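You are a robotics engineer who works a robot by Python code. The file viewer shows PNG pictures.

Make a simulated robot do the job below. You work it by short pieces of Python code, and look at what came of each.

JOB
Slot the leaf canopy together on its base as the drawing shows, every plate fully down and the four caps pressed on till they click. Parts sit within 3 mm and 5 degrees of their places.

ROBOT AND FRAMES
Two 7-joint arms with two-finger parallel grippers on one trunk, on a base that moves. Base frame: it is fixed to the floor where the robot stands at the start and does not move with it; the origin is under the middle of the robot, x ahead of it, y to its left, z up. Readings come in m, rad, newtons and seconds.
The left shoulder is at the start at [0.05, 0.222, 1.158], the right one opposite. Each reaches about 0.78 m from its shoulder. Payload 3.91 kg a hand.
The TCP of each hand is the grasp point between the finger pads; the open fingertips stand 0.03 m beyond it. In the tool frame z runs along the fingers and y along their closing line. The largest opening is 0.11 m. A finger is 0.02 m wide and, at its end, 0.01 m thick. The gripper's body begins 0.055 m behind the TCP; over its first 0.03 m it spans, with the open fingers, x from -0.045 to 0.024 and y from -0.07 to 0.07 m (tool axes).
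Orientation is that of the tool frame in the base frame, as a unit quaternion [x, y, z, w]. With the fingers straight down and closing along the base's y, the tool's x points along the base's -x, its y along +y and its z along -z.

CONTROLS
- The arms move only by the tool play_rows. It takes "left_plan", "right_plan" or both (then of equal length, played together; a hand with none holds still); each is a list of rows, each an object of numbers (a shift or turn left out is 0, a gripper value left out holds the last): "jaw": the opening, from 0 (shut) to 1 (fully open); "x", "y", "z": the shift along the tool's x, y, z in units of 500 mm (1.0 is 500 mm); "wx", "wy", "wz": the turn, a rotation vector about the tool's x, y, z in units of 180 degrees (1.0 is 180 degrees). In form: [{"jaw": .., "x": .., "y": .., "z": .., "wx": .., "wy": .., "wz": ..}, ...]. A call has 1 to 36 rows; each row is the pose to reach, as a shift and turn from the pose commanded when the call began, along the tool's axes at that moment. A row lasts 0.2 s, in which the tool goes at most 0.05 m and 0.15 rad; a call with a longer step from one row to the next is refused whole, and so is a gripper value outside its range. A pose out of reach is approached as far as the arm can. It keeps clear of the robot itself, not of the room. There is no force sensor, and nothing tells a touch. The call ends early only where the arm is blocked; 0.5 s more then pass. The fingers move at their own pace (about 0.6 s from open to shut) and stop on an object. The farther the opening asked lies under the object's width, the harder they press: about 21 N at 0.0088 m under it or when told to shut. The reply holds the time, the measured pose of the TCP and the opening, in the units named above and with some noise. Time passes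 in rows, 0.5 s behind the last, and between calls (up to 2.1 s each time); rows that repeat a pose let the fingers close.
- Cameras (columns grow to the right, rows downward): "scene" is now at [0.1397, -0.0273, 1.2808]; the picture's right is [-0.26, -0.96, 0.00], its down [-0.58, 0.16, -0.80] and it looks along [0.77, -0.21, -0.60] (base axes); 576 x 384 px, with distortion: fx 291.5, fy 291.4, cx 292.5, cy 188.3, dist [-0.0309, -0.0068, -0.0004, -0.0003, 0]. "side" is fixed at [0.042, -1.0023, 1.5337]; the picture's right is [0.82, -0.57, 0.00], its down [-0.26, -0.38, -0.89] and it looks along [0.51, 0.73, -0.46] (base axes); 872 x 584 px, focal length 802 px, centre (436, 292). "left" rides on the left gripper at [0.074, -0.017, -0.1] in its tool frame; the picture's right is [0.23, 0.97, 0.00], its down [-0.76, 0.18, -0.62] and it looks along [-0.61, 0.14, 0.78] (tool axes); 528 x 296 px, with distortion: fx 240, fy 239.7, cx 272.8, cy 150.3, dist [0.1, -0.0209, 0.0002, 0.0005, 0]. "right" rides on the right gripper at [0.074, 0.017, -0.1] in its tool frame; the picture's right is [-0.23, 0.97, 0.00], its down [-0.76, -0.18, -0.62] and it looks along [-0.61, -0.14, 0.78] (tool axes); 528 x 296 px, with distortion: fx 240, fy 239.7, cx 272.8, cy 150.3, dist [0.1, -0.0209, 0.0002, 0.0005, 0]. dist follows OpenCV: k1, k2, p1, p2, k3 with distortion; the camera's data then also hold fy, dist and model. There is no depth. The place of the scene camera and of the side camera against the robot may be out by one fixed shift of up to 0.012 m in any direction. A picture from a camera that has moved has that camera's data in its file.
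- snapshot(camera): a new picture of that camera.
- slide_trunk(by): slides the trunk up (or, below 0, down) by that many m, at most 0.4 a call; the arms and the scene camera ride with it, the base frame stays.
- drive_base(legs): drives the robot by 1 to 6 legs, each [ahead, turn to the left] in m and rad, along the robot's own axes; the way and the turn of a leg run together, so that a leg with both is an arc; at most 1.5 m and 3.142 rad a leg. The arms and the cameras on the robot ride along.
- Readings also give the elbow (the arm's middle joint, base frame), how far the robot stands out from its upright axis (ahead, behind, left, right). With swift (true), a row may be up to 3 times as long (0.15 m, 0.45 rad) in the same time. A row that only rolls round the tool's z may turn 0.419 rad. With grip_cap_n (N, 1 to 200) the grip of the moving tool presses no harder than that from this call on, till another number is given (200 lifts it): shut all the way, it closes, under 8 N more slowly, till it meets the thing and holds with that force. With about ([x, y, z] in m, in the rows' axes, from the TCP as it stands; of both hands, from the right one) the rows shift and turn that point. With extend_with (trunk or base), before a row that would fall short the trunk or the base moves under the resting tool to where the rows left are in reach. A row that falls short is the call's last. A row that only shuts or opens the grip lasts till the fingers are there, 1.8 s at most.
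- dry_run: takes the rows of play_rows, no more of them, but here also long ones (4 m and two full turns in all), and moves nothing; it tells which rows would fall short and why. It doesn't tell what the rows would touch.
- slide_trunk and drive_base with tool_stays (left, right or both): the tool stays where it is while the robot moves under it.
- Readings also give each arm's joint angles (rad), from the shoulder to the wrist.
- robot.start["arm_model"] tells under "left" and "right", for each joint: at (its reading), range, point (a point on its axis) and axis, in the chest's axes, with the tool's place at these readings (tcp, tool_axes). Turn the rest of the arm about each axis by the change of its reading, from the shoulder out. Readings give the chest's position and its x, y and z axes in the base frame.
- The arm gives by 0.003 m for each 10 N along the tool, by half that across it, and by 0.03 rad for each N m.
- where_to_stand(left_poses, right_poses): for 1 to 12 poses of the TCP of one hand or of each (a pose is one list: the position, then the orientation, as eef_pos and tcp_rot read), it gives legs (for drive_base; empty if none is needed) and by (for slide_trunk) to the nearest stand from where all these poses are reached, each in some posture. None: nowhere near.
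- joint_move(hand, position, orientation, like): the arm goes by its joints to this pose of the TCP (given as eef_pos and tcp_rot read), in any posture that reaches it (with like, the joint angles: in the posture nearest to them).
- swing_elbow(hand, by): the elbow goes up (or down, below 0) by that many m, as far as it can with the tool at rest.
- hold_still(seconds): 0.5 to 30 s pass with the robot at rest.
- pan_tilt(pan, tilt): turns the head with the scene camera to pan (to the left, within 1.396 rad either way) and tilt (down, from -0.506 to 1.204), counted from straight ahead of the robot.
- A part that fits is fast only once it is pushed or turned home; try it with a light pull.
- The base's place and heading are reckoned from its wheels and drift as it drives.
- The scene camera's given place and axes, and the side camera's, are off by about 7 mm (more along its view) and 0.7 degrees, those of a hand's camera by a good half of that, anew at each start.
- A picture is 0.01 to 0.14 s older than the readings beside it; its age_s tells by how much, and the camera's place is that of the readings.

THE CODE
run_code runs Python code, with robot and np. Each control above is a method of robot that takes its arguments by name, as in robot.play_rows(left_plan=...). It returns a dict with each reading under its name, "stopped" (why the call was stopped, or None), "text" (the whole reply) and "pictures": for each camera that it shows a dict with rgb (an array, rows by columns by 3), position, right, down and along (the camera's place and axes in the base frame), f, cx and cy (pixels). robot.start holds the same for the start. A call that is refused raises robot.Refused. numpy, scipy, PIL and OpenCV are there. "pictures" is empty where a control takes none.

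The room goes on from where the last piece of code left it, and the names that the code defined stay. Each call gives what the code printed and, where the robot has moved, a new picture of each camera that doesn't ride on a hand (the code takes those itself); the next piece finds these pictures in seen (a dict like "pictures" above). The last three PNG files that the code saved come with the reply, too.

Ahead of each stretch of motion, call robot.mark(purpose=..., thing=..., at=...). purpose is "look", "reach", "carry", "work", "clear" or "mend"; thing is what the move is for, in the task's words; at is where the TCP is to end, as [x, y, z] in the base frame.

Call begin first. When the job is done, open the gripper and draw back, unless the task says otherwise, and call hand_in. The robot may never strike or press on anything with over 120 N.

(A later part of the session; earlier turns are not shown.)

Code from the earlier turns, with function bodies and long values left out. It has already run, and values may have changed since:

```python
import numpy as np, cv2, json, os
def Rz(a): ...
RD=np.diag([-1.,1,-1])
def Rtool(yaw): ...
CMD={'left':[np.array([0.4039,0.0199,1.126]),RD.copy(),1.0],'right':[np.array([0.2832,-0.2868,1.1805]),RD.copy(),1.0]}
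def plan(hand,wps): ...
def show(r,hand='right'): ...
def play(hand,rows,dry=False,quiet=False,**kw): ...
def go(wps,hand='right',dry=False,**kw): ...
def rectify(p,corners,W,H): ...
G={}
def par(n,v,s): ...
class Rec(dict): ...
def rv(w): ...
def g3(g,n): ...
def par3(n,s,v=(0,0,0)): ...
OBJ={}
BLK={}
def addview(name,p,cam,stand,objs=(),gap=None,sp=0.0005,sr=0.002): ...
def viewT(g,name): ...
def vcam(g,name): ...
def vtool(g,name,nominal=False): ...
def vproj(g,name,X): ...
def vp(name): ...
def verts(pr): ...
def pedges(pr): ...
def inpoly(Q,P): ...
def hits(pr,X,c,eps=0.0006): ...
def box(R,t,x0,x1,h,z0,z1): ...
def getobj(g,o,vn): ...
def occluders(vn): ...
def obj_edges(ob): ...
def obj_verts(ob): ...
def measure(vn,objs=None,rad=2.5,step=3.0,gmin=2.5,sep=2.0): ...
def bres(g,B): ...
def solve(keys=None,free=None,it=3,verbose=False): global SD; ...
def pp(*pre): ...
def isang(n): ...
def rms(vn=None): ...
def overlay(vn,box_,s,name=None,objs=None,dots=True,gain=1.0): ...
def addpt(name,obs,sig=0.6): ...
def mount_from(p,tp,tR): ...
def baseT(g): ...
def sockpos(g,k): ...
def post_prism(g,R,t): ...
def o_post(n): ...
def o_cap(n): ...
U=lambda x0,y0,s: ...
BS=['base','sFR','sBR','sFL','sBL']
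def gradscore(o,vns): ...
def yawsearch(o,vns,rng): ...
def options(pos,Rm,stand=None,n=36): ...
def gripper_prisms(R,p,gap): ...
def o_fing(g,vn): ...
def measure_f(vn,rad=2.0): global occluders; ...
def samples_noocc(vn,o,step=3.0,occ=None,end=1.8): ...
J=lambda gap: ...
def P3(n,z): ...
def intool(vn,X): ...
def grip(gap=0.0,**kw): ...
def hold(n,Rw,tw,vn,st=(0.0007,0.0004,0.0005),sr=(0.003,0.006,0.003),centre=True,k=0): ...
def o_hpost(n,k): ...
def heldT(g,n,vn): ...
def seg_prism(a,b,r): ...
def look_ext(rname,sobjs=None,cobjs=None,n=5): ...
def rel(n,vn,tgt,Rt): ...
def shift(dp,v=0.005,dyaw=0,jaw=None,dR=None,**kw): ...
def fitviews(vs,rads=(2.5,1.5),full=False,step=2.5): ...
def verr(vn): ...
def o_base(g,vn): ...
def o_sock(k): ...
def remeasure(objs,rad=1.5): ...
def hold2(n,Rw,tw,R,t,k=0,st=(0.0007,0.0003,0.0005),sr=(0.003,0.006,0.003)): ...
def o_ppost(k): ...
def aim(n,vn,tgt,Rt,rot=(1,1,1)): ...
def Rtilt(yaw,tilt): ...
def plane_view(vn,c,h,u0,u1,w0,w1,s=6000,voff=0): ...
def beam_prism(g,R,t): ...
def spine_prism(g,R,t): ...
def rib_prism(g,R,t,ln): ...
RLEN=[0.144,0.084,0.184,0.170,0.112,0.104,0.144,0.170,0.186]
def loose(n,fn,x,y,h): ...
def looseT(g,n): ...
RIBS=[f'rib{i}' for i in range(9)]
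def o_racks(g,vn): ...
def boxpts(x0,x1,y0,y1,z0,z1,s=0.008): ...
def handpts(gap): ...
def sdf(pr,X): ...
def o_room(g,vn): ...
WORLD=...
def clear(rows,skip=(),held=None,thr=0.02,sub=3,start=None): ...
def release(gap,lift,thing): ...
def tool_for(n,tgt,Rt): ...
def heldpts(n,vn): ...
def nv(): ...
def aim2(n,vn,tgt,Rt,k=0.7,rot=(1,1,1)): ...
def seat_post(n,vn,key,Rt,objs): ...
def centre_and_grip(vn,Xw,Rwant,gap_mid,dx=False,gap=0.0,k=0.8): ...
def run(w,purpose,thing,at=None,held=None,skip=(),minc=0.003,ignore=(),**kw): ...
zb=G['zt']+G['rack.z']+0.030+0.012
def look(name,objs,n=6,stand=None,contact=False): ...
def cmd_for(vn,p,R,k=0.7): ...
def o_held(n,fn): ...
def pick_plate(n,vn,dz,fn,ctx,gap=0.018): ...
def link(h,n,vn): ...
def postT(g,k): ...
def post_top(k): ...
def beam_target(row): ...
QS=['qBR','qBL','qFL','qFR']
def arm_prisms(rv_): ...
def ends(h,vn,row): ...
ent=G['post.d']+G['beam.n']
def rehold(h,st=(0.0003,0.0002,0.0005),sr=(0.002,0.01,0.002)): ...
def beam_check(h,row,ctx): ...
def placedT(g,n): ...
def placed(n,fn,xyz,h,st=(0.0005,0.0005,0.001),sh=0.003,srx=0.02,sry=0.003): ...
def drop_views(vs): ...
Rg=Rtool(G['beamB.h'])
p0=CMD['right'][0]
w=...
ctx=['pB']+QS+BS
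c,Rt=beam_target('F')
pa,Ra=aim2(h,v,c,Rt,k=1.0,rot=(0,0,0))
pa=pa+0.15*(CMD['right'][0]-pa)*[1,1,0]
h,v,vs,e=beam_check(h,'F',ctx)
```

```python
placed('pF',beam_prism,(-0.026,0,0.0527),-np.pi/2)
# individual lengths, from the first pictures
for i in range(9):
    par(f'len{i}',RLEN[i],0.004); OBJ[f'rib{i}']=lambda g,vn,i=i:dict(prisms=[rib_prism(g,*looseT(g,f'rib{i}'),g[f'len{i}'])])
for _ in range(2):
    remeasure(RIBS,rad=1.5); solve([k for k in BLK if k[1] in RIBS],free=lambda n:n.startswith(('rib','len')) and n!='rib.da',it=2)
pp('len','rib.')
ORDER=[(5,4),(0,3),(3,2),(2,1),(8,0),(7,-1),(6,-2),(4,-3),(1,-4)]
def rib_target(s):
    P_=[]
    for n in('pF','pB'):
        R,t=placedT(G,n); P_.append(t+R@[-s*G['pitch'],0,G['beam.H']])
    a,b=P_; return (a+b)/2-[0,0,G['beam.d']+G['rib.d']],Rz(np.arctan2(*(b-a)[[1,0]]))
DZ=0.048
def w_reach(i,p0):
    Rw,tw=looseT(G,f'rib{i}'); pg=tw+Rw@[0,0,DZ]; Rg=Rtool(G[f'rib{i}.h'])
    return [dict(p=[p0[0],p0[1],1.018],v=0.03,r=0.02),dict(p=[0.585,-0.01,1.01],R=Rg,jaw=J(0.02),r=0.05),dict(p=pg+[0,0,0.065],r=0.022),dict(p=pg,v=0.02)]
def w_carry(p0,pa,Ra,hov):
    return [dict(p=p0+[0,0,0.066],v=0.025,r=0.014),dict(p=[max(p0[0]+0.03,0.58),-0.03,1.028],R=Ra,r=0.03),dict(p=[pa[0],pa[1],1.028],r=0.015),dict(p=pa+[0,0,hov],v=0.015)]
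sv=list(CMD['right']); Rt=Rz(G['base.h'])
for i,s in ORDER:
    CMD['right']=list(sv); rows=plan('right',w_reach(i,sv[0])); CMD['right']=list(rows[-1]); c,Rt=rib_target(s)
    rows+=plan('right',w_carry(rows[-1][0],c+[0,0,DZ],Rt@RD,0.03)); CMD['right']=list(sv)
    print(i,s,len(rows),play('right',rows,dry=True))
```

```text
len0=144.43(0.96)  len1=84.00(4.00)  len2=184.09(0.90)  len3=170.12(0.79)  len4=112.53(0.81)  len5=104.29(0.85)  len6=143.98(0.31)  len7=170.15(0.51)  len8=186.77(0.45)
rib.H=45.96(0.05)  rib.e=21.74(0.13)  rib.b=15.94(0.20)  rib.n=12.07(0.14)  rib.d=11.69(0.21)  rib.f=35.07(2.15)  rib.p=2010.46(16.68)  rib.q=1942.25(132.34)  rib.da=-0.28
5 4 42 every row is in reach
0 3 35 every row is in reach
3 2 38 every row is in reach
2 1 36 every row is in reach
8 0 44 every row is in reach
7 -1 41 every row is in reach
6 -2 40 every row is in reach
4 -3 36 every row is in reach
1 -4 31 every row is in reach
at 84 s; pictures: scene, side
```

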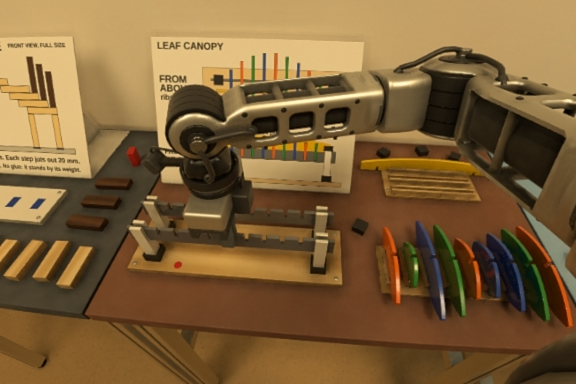

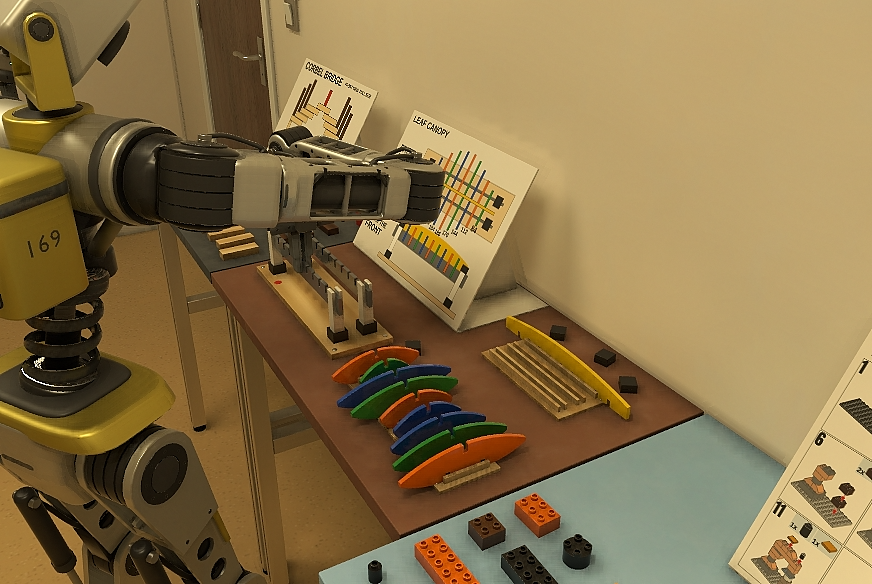

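```python
for i in range(9): par(f'len{i}',RLEN[i],0.0003)
NAMES={0:'orange 144 rib',1:'green 84 rib',2:'blue 184 rib',3:'green 170 rib',4:'orange 112 rib',5:'blue 104 rib',6:'blue 144 rib',7:'green 170 rib',8:'orange 186 rib'}
def rackribs(): return [n for n in RIBS if n in WORLD]
def placedribs(): return [n for n in WORLD if n.startswith('pr')]
def canopy(): return ['pF','pB']+placedribs()+QS+BS
def reach_rib(i,ext=True):
    n=f'rib{i}'; p0=CMD['right'][0]
    run(w_reach(i,p0),'reach',NAMES[i],minc=0.0025)
    v=nv(); look(v,rackribs()+['racks']); vs=[v]
    if ext: vs+=look_ext(v,canopy(),canopy())
    for rad in (2.5,1.5):
        for x in vs: measure(x,rad=rad,step=3.0)
        solve([k for k in BLK if k[0] in vs or k[1] in rackribs()+['pF','pB']+placedribs()],free=lambda m:m.split('.')[0] in vs+rackribs()+['pF','pB']+placedribs(),it=2)
    verr(v); pp(n+'.'); print('rib in tool',np.round(intool(v,looseT(G,n)[1])*1000,2)); return v
r=release(0.02,0.0025,'grey beam')
v=reach_rib(5); rms(v); pp('pF','pB')
overlay(v,(100,0,450,220),4,'a.png',gain=1.3);
```

```text
t=84.4 p=[0.5678 0.1624 0.9551] err_mm=[-0.1 -0.9 -0.2] yaw=-95.35 roterr_deg=[ 0.07  0.13 -0.16] gap=0.0208 q=[1.307, 0.517, -1.499, 1.82, -1.81, 1.569, 0.307] chest=[0.1705, 0.0413, 1.2199] stopped=None
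clearance mm (row of 24): hand-rib6 5.2(23), hand-rib4 5.4(23), hand-pF 6.1(0), hand-rib5 6.9(23), hand-racks 11.7(23)
t=89.6 p=[ 0.5398 -0.2627  0.9028] err_mm=[-1.4  0.7  0. ] yaw=-5.27 roterr_deg=[ 0.11 -0.01  0.01] gap=0.0208 q=[1.201, 2.007, -1.845, 2.26, -1.861, 1.007, -2.243] chest=[0.1715, 0.0416, 1.2173] stopped=None
R36 pic-cmd mm [-0.51 -0.15 -1.31] deg [ 0.07 -0.01 -0.07]
R36 fit-cmd mm [-1.44 -0.19 -0.51] deg [ 0.05  0.11 -0.11]
rib5.x=541.07(0.08)  rib5.y=-263.43(0.06)  rib5.h=-5.28(0.07)  rib5.rx=-0.33(0.09)
rib in tool [-1.37  0.24 47.49]
R36/rib0:1:0.03  R36/rib1:19:0.19  R36/rib2:148:0.13  R36/rib3:136:0.37  R36/rib4:105:0.18  R36/rib5:122:0.14  R36/rib6:108:0.33  R36/rib7:175:0.16  R36/rib8:199:0.19
pF.tx=-25.84(0.24)  pF.ty=-0.40(0.21)  pF.tz=52.27(0.37)  pF.h=-89.96(0.07)  pF.rx=0.26(0.29)  pF.ry=0.15(0.11)
pB.tx=26.19(0.06)  pB.ty=0.20(0.08)  pB.tz=52.49(0.09)  pB.h=-89.96(0.03)  pB.rx=-0.16(0.12)  pB.ry=-0.04(0.06)
at 90 s; pictures: scene, side, a.png
```

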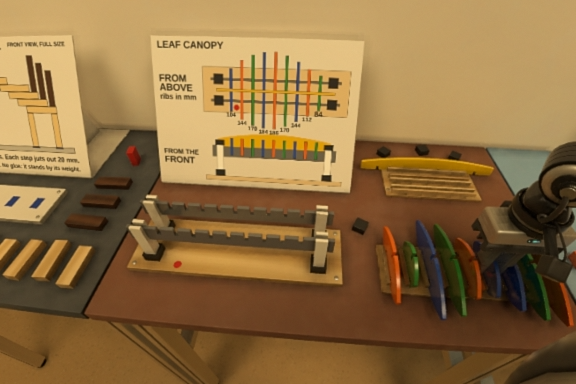

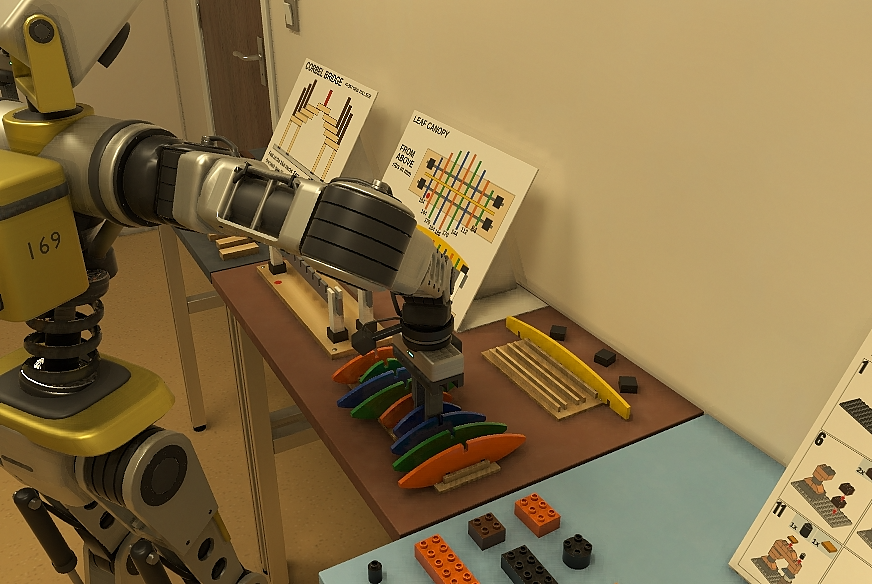

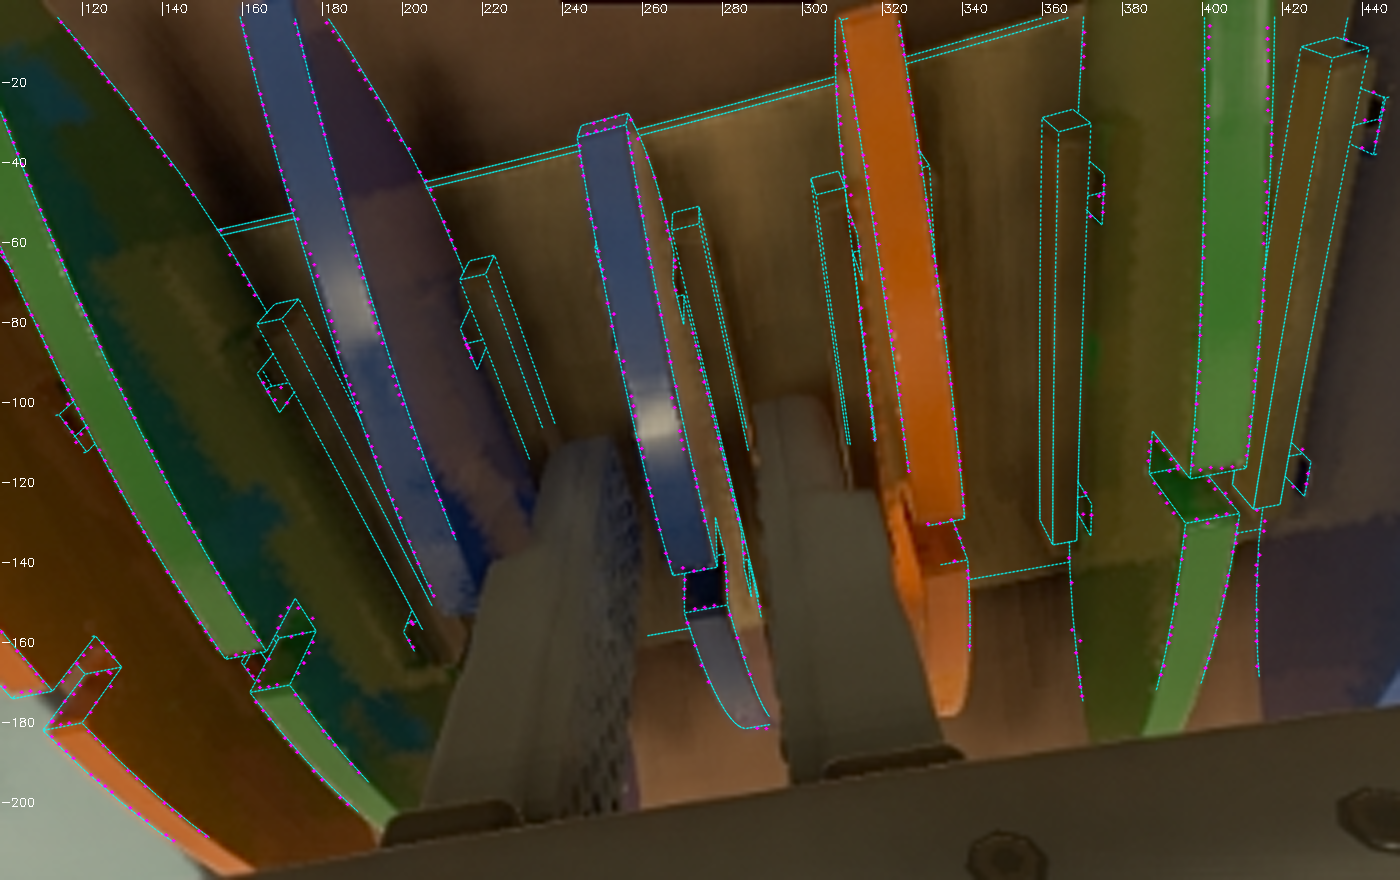

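```python
def o_hrib(h,i): o_held(h,lambda g,R,t:rib_prism(g,R,t,g[f'len{i}']))
def grip_rib(i,v):
    n=f'rib{i}'; h='h'+n; Rw,tw=looseT(G,n); R,t=vtool(G,v); e=R.T@(tw+Rw@[0,0,0.03]-t); p,Rc,j=CMD['right']
    if abs(e[1])>0.0006:
        q=p+R@[0,0.8*e[1],0]; play('right',[(q,Rc,J(0.014)),(q,Rc,0.0),(q,Rc,0.0)])
    else: play('right',[(p,Rc,0.0),(p,Rc,0.0)])
    hold2(h,Rw,tw,R,t,st=(0.0015,0.0003,0.001),sr=(0.003,0.006,0.002)); par(h+'.ty',-0.00018,0.0003); o_hrib(h,i); WORLD.remove(n)
    v2=nv(); look(v2,[h]+rackribs()+['racks']); link(h,n,v2)
    for rad in (2.5,1.5):
        measure(v2,rad=rad,step=3.0); solve([k for k in BLK if k[0]==v2],free=lambda m:m.split('.')[0] in (v2,h),it=3)
    verr(v2); pp(h+'.'); return h,v2
def rib_offs(h,vn,s):
    R,t=heldT(G,h,vn); out=[]
    for n,sg in(('pF',-1),('pB',1)):
        Rb,tb=placedT(G,n); X=tb+Rb@[-s*G['pitch'],0,G['beam.H']-G['beam.d']]; e=Rz(G['base.h']).T@(t+R@[sg*0.026,0,G['rib.d']]-X); out.append(e)
    print('   rib slot vs beam slot (x,y,z mm): front',np.round(out[0]*1000,2),'back',np.round(out[1]*1000,2)); return np.array(out)
def carry_rib(i,s,h,v2):
    h2=rehold(h,st=(0.00015,0.0003,0.0003),sr=(0.003,0.002,0.002)); o_hrib(h2,i); par(h2+'.ty',-0.00018,0.0002); par(h2+'.rx',0.001,0.002); par(h2+'.rz',0,0.002)
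    c,Rt=rib_target(s); pa,Ra=tool_for(h2,c,Rt)
    run(w_carry(CMD['right'][0],pa,Ra,0.032),'carry',NAMES[i],pa,held=(heldpts(h2,v2),0.006),ignore=('racks','table'))
    v=nv(); ctx=canopy(); look(v,[h2]+ctx); vs=[v]+look_ext(v,[h2]+ctx,[h2]+ctx)
    fr=['pF','pB']+placedribs()
    for rad in (2.5,1.5):
        for x in vs: measure(x,rad=rad,step=2.5)
        solve([k for k in BLK if k[0] in vs or k[1] in fr],free=lambda m:m.split('.')[0] in vs+fr+[h2],it=2)
    verr(v); pp(h2+'.'); rib_offs(h2,v,s); return h2,v,vs
h,v2=grip_rib(5,v)
h,v,vs=carry_rib(5,4,h,v2); [rms(x) for x in vs]; pp('pF','pB'); c,Rt=rib_target(4); rel(h,v,c,Rt)
overlay(vs[1],(250,190,350,280),10,'b.png',gain=1.2); overlay(vs[2],(110,160,240,270),9,'c.png',gain=1.2);overlay(v,(160,0,380,200),6,'a.png',gain=1.3);
```

```text
t=90.4 p=[ 0.5399 -0.2626  0.9029] err_mm=[-1.3  0.8  0.1] yaw=-5.27 roterr_deg=[0.   0.   0.01] gap=0.0055 q=[1.201, 2.007, -1.843, 2.26, -1.861, 1.007, -2.243] chest=[0.1715, 0.0416, 1.2173] stopped=None
hrib5 in hand [-1.37  0.24 47.49] [ 0.37 -0.12 -0.11]
R37 pic-cmd mm [-0.42 -0.16 -1.22] deg [ 0.06  0.   -0.06]
R37 fit-cmd mm [-1.54 -0.16 -0.47] deg [ 0.04  0.07 -0.09]
hrib5.tx=-1.35(0.08)  hrib5.ty=-0.05(0.07)  hrib5.tz=47.57(0.14)  hrib5.rx=0.21(0.10)  hrib5.ry=-0.08(0.04)  hrib5.rz=-0.07(0.08)
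clearance mm (row of 18): held-racks 0.2(0), held-pF 6.7(17), held-pB 6.8(17), held-table 9.8(0), hand-rib6 12.6(0), hand-rib4 12.7(0), hand-racks 15.4(0), held-qBL 19.8(17)
t=94.5 p=[0.6028 0.2726 0.998 ] err_mm=[-0.7  0.9  0.7] yaw=-4.36 roterr_deg=[0.17 0.03 0.07] gap=0.0055 q=[1.454, 0.166, -1.485, 1.292, -1.698, 1.599, -1.459] chest=[0.1709, 0.0415, 1.2143] stopped=None
R38 pic-cmd mm [-1.44  0.66 -0.28] deg [0.13 0.03 0.06]
R38 fit-cmd mm [-0.88 -0.55 -0.06] deg [ 0.14 -0.02  0.12]
hrib5i.tx=-1.48(0.07)  hrib5i.ty=-0.16(0.06)  hrib5i.tz=47.53(0.15)  hrib5i.rx=0.03(0.08)  hrib5i.ry=-0.10(0.11)  hrib5i.rz=0.08(0.08)
   rib slot vs beam slot (x,y,z mm): front [-0.56 -0.5  31.83] back [-0.84 -0.5  31.97]
R38/hrib5i:82:0.15  R38/pF:437:0.11  R38/pB:376:0.16  R38/qBR:52:0.26  R38/qBL:68:0.21  R38/qFL:75:0.24  R38/base:55:0.08  R38/sFR:20:0.07  R38/sBR:59:0.10  R38/sFL:72:0.22  R38/sBL:60:0.20
S38/hrib5i:11:0.20  S38/pF:79:0.05  S38/pB:78:0.08  S38/qBR:61:0.22  S38/qBL:27:0.18  S38/qFL:32:0.16  S38/qFR:61:0.16  S38/base:188:0.07  S38/sFR:17:0.05  S38/sBR:17:0.07  S38/sFL:15:0.07  S38/sBL:2:0.06
C38/hrib5i:17:0.23  C38/pF:204:0.13  C38/pB:166:0.11  C38/qBR:32:0.12  C38/qBL:7:0.20  C38/qFL:43:0.09  C38/qFR:35:0.12  C38/base:254:0.10  C38/sFR:15:0.17  C38/sFL:14:0.05  C38/sBL:3:0.23
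pF.tx=-26.07(0.05)  pF.ty=-0.48(0.07)  pF.tz=52.43(0.09)  pF.h=-90.01(0.03)  pF.rx=0.06(0.09)  pF.ry=0.09(0.06)
pB.tx=26.23(0.05)  pB.ty=0.20(0.06)  pB.tz=52.61(0.07)  pB.h=-89.98(0.03)  pB.rx=-0.02(0.09)  pB.ry=-0.05(0.04)
hrib5i rel mm [-0.69 -0.45 31.9 ] deg [ 0.17 -0.04 -0.03]
at 94 s; pictures: scene, side, b.png, c.png, a.png
```

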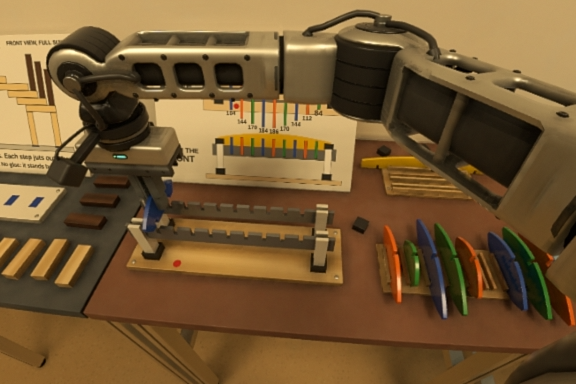

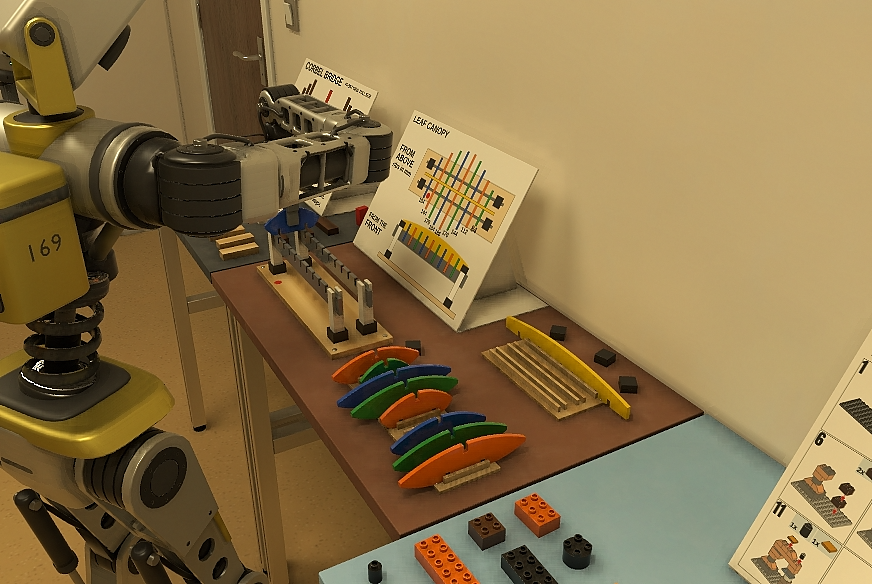

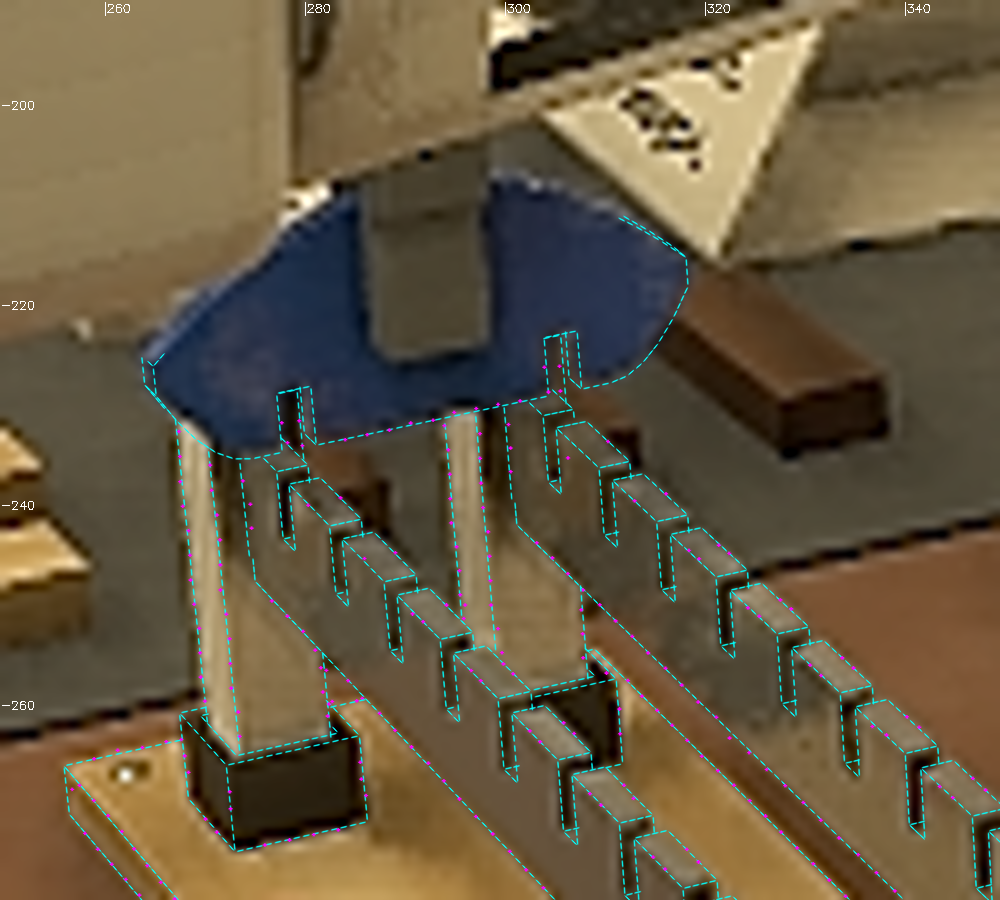

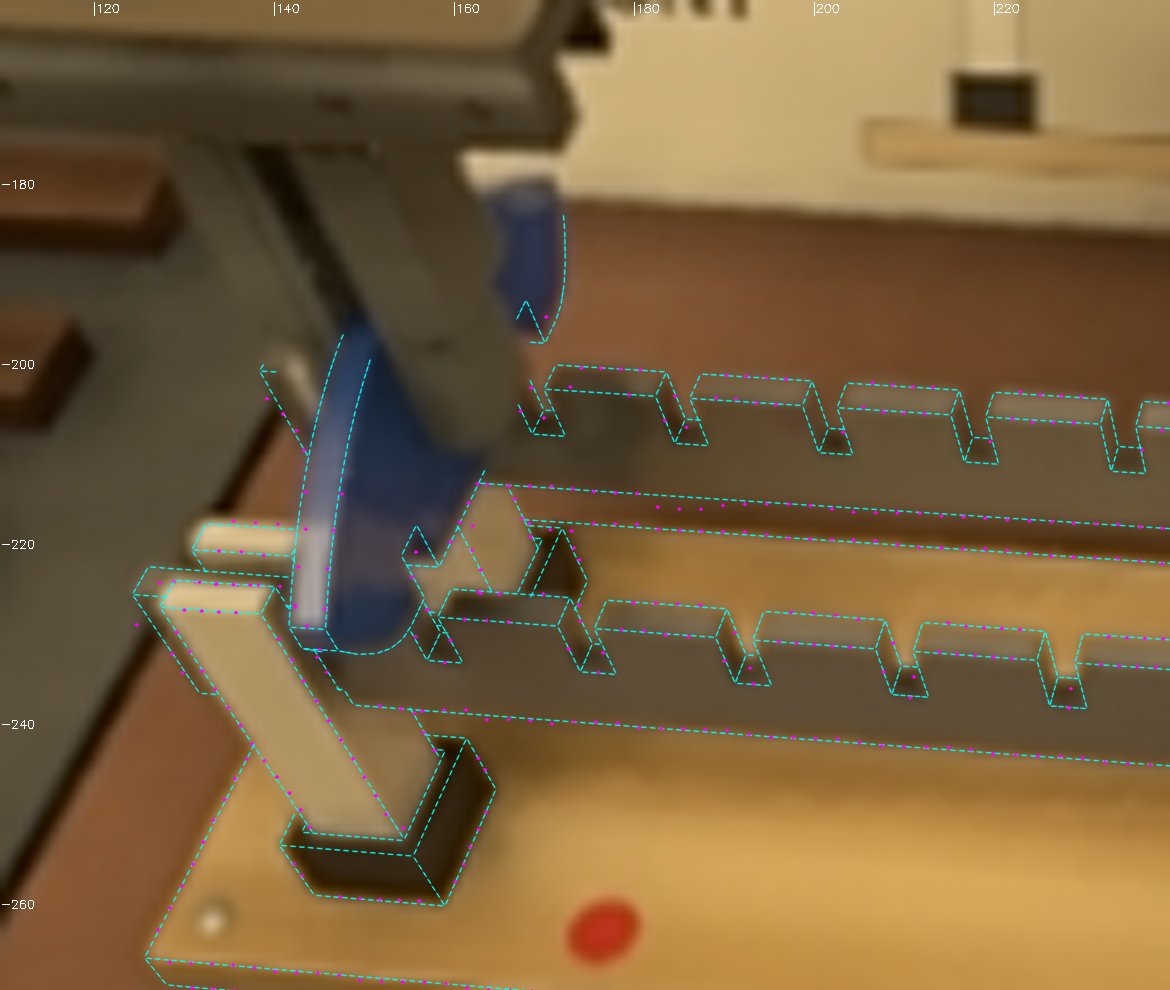

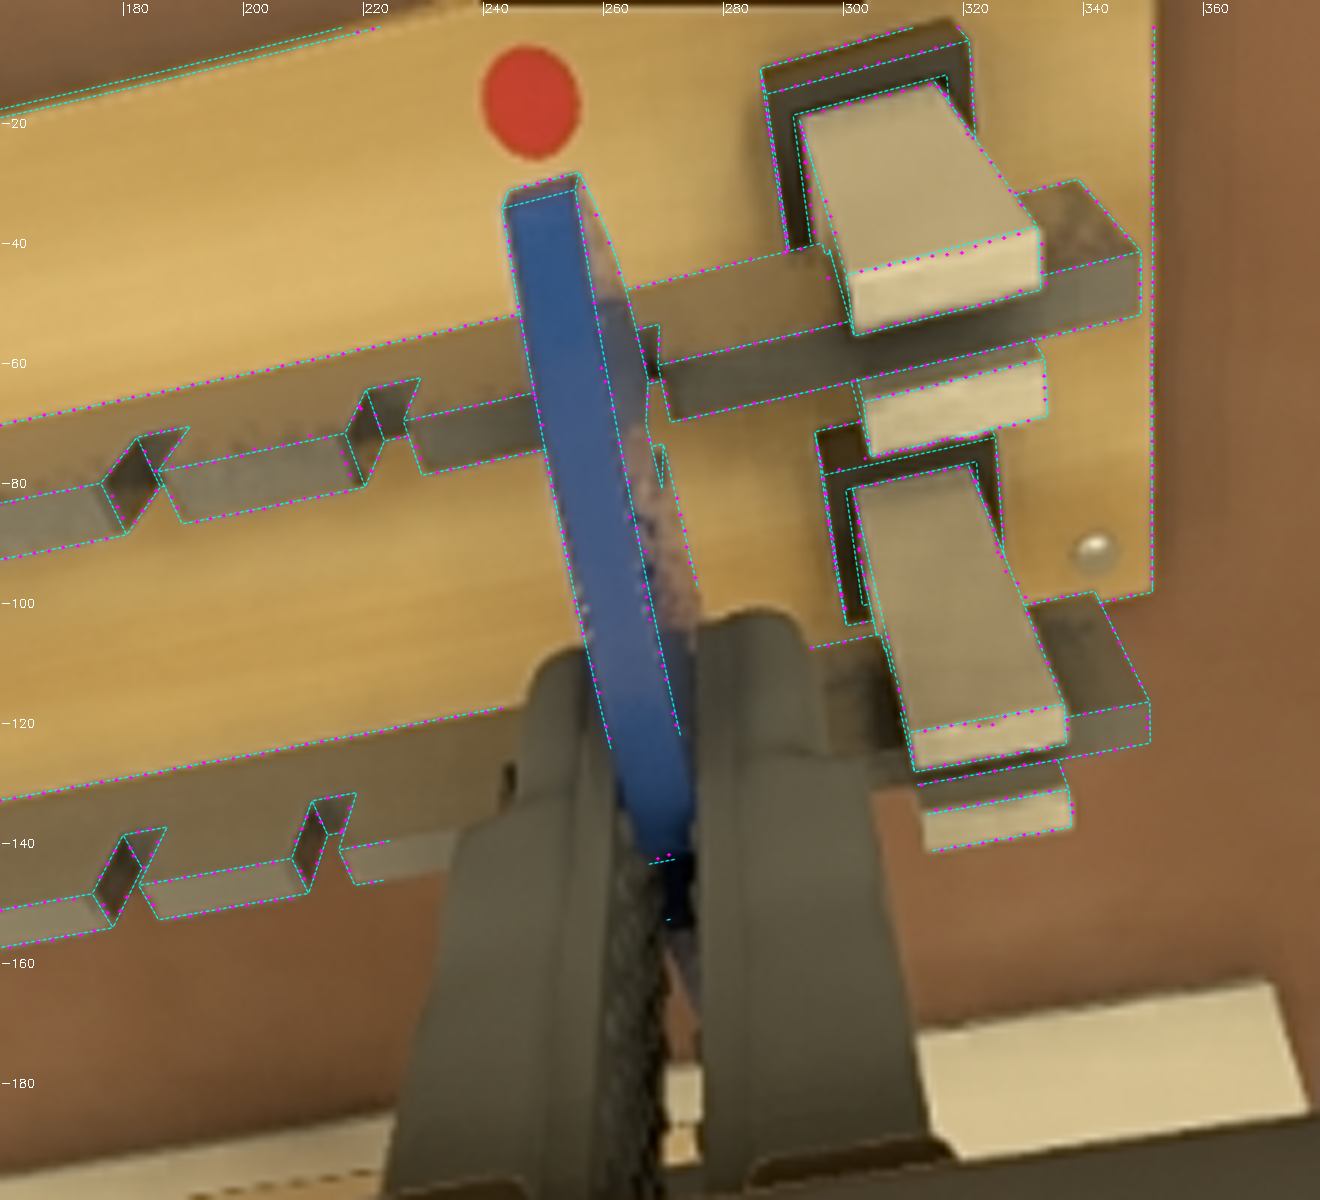

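```python
def rib_check(i,s,h,ext=False):
    h2=rehold(h,st=(0.0002,0.0002,0.0005),sr=(0.002,0.008,0.002)); o_hrib(h2,i)
    v=nv(); ctx=canopy(); look(v,[h2]+ctx,contact=True); vs=[v]+(look_ext(v,[h2]+ctx,[h2]+ctx) if ext else [])
    fitviews(vs,(2,1.5)); verr(v); pp(h2+'.'); e=rib_offs(h2,v,s); drop_views(vs); return h2,v,vs,e
def enter_rib(i,s,h,v):
    c,Rt=rib_target(s); pa,Ra=aim2(h,v,c,Rt,k=0.8)
    go([dict(p=pa+[0,0,0.022],R=Ra,v=0.007,r=0.002),dict(p=pa+[0,0,0.0075],v=0.005)])
    return rib_check(i,s,h)
def seat_rib(i,s,h,v):
    p=CMD['right'][0]; c,Rt=rib_target(s); pa,Ra=aim2(h,v,c,Rt,k=1.0,rot=(0,0,0)); q=np.r_[p[:2]+0.5*(pa[:2]-p[:2]),p[2]-0.0075-0.003]
    robot.mark(purpose='work',thing=NAMES[i],at=(q+[0,0,0.003]).tolist())
    go([dict(p=q,v=0.006)])
    return rib_check(i,s,h,ext=True)
h,v,vs,e=enter_rib(5,4,h,v)
overlay(v,(160,0,380,200),6,'a.png',gain=1.3);
```

```text
t=96.0 p=[0.6039 0.2719 0.9743] err_mm=[-0.2 -0.2  1.4] yaw=-4.36 roterr_deg=[ 0.34 -0.01  0.04] gap=0.0055 q=[1.415, 0.161, -1.51, 1.272, -1.726, 1.557, -1.47] chest=[0.1709, 0.0415, 1.2143] stopped=None
R39 pic-cmd mm [-0.72 -0.9  -0.29] deg [ 0.33 -0.09 -0.04]
R39 fit-cmd mm [-0.98 -0.43 -0.14] deg [ 0.27 -0.17  0.09]
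hrib5ii.tx=-1.72(0.14)  hrib5ii.ty=-0.27(0.08)  hrib5ii.tz=48.10(0.37)  hrib5ii.rx=0.04(0.08)  hrib5ii.ry=-0.16(0.32)  hrib5ii.rz=0.09(0.08)
   rib slot vs beam slot (x,y,z mm): front [ 0.16 -0.04  6.71] back [-0.12 -0.04  6.99]
at 96 s; pictures: scene, side, a.png
```

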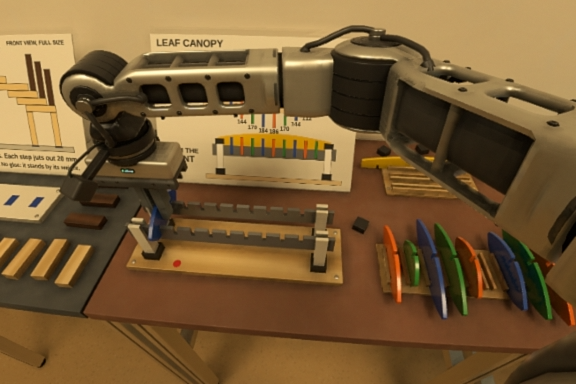

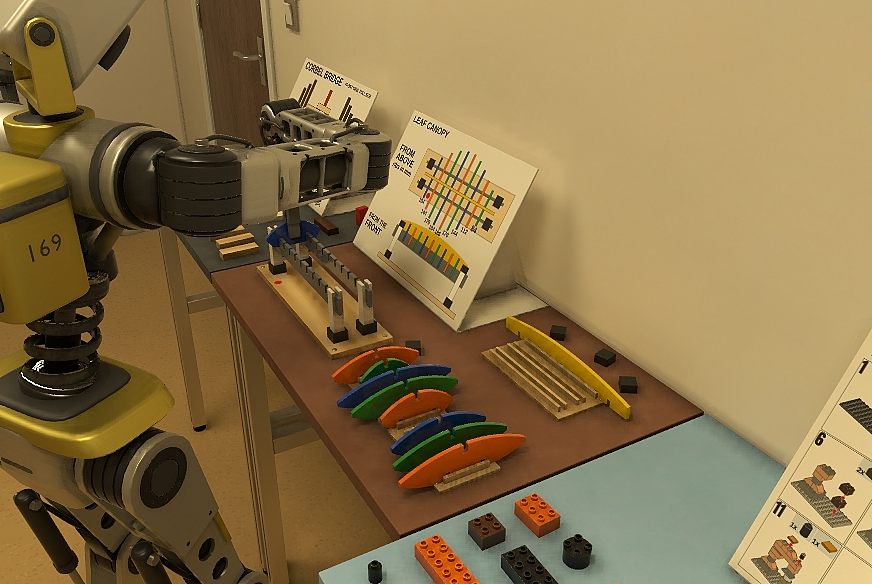

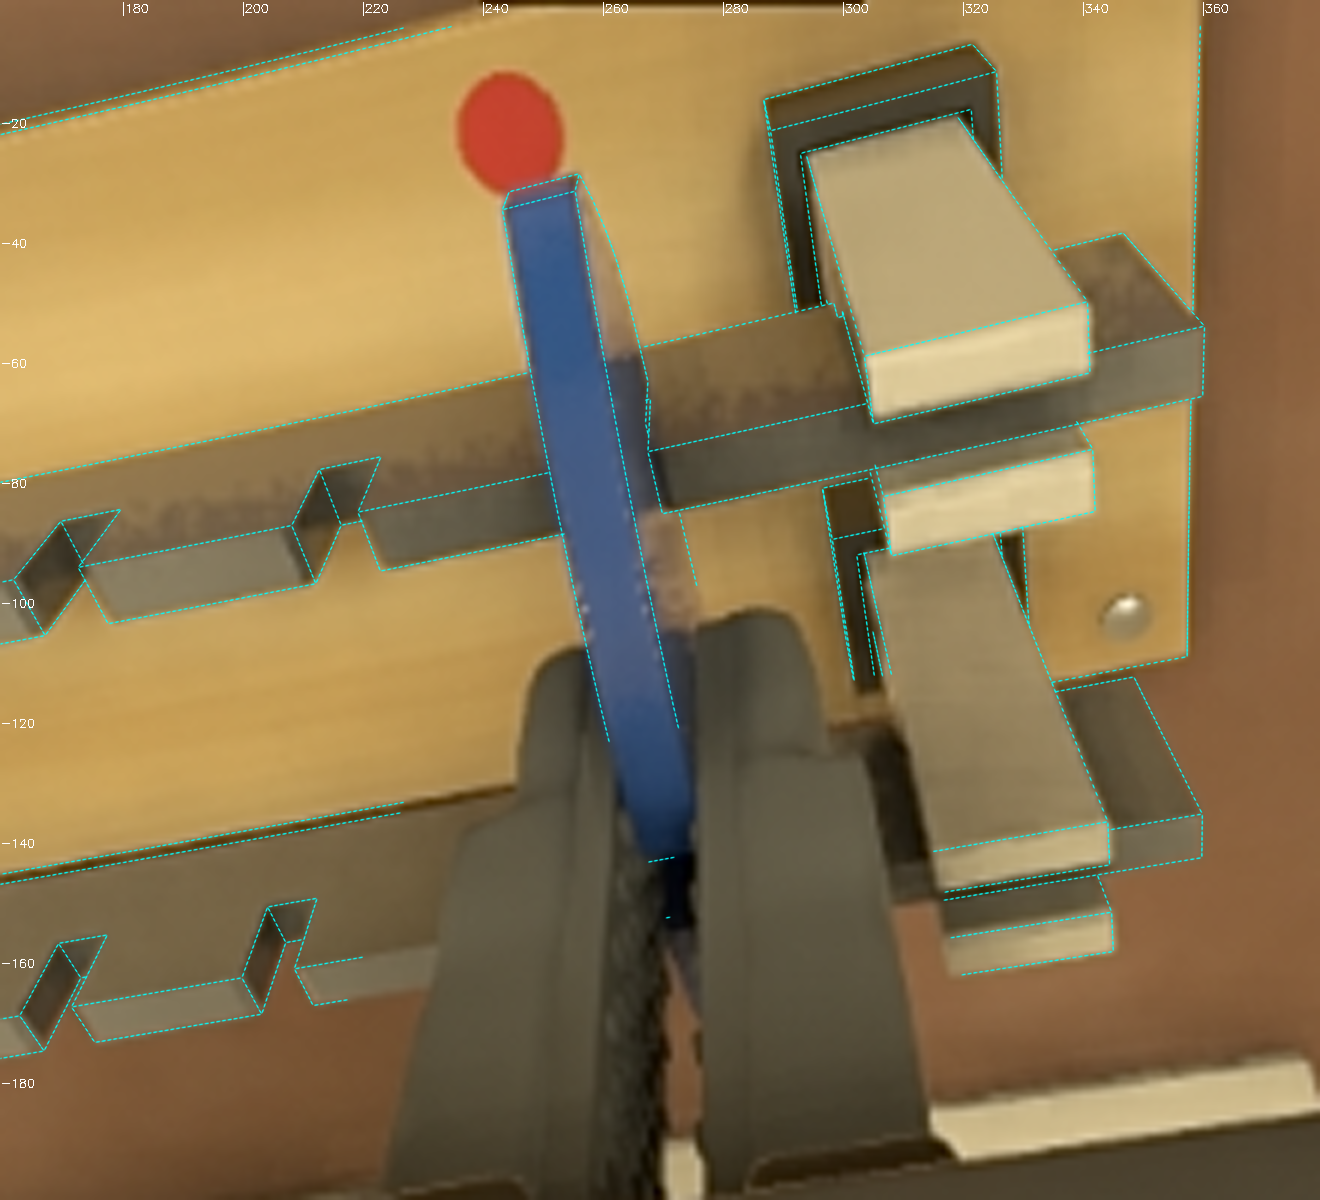

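```python
h,v,vs,e=seat_rib(5,4,h,v)
overlay(vs[1],(250,190,350,280),10,'b.png',gain=1.2); overlay(v,(160,0,380,200),6,'a.png',gain=1.3);
```

```text
t=97.1 p=[0.6035 0.2718 0.9652] err_mm=[-0.6 -0.4  2.8] yaw=-4.24 roterr_deg=[ 0.1  -0.23  0.16] gap=0.0055 q=[1.403, 0.157, -1.518, 1.264, -1.735, 1.545, -1.471] chest=[0.1706, 0.0413, 1.2144] stopped=None
R40 pic-cmd mm [-1.41 -0.11  3.3 ] deg [ 0.12 -0.01  0.02]
R40 fit-cmd mm [-0.88 -0.55  2.49] deg [ 0.17 -0.1   0.05]
hrib5iii.tx=-1.74(0.12)  hrib5iii.ty=-0.28(0.07)  hrib5iii.tz=47.84(0.20)  hrib5iii.rx=0.07(0.08)  hrib5iii.ry=-0.35(0.28)  hrib5iii.rz=0.12(0.08)
   rib slot vs beam slot (x,y,z mm): front [ 0.2  -0.19 -0.97] back [-0.09 -0.25 -0.58]
at 97 s; pictures: scene, side, b.png, a.png
```

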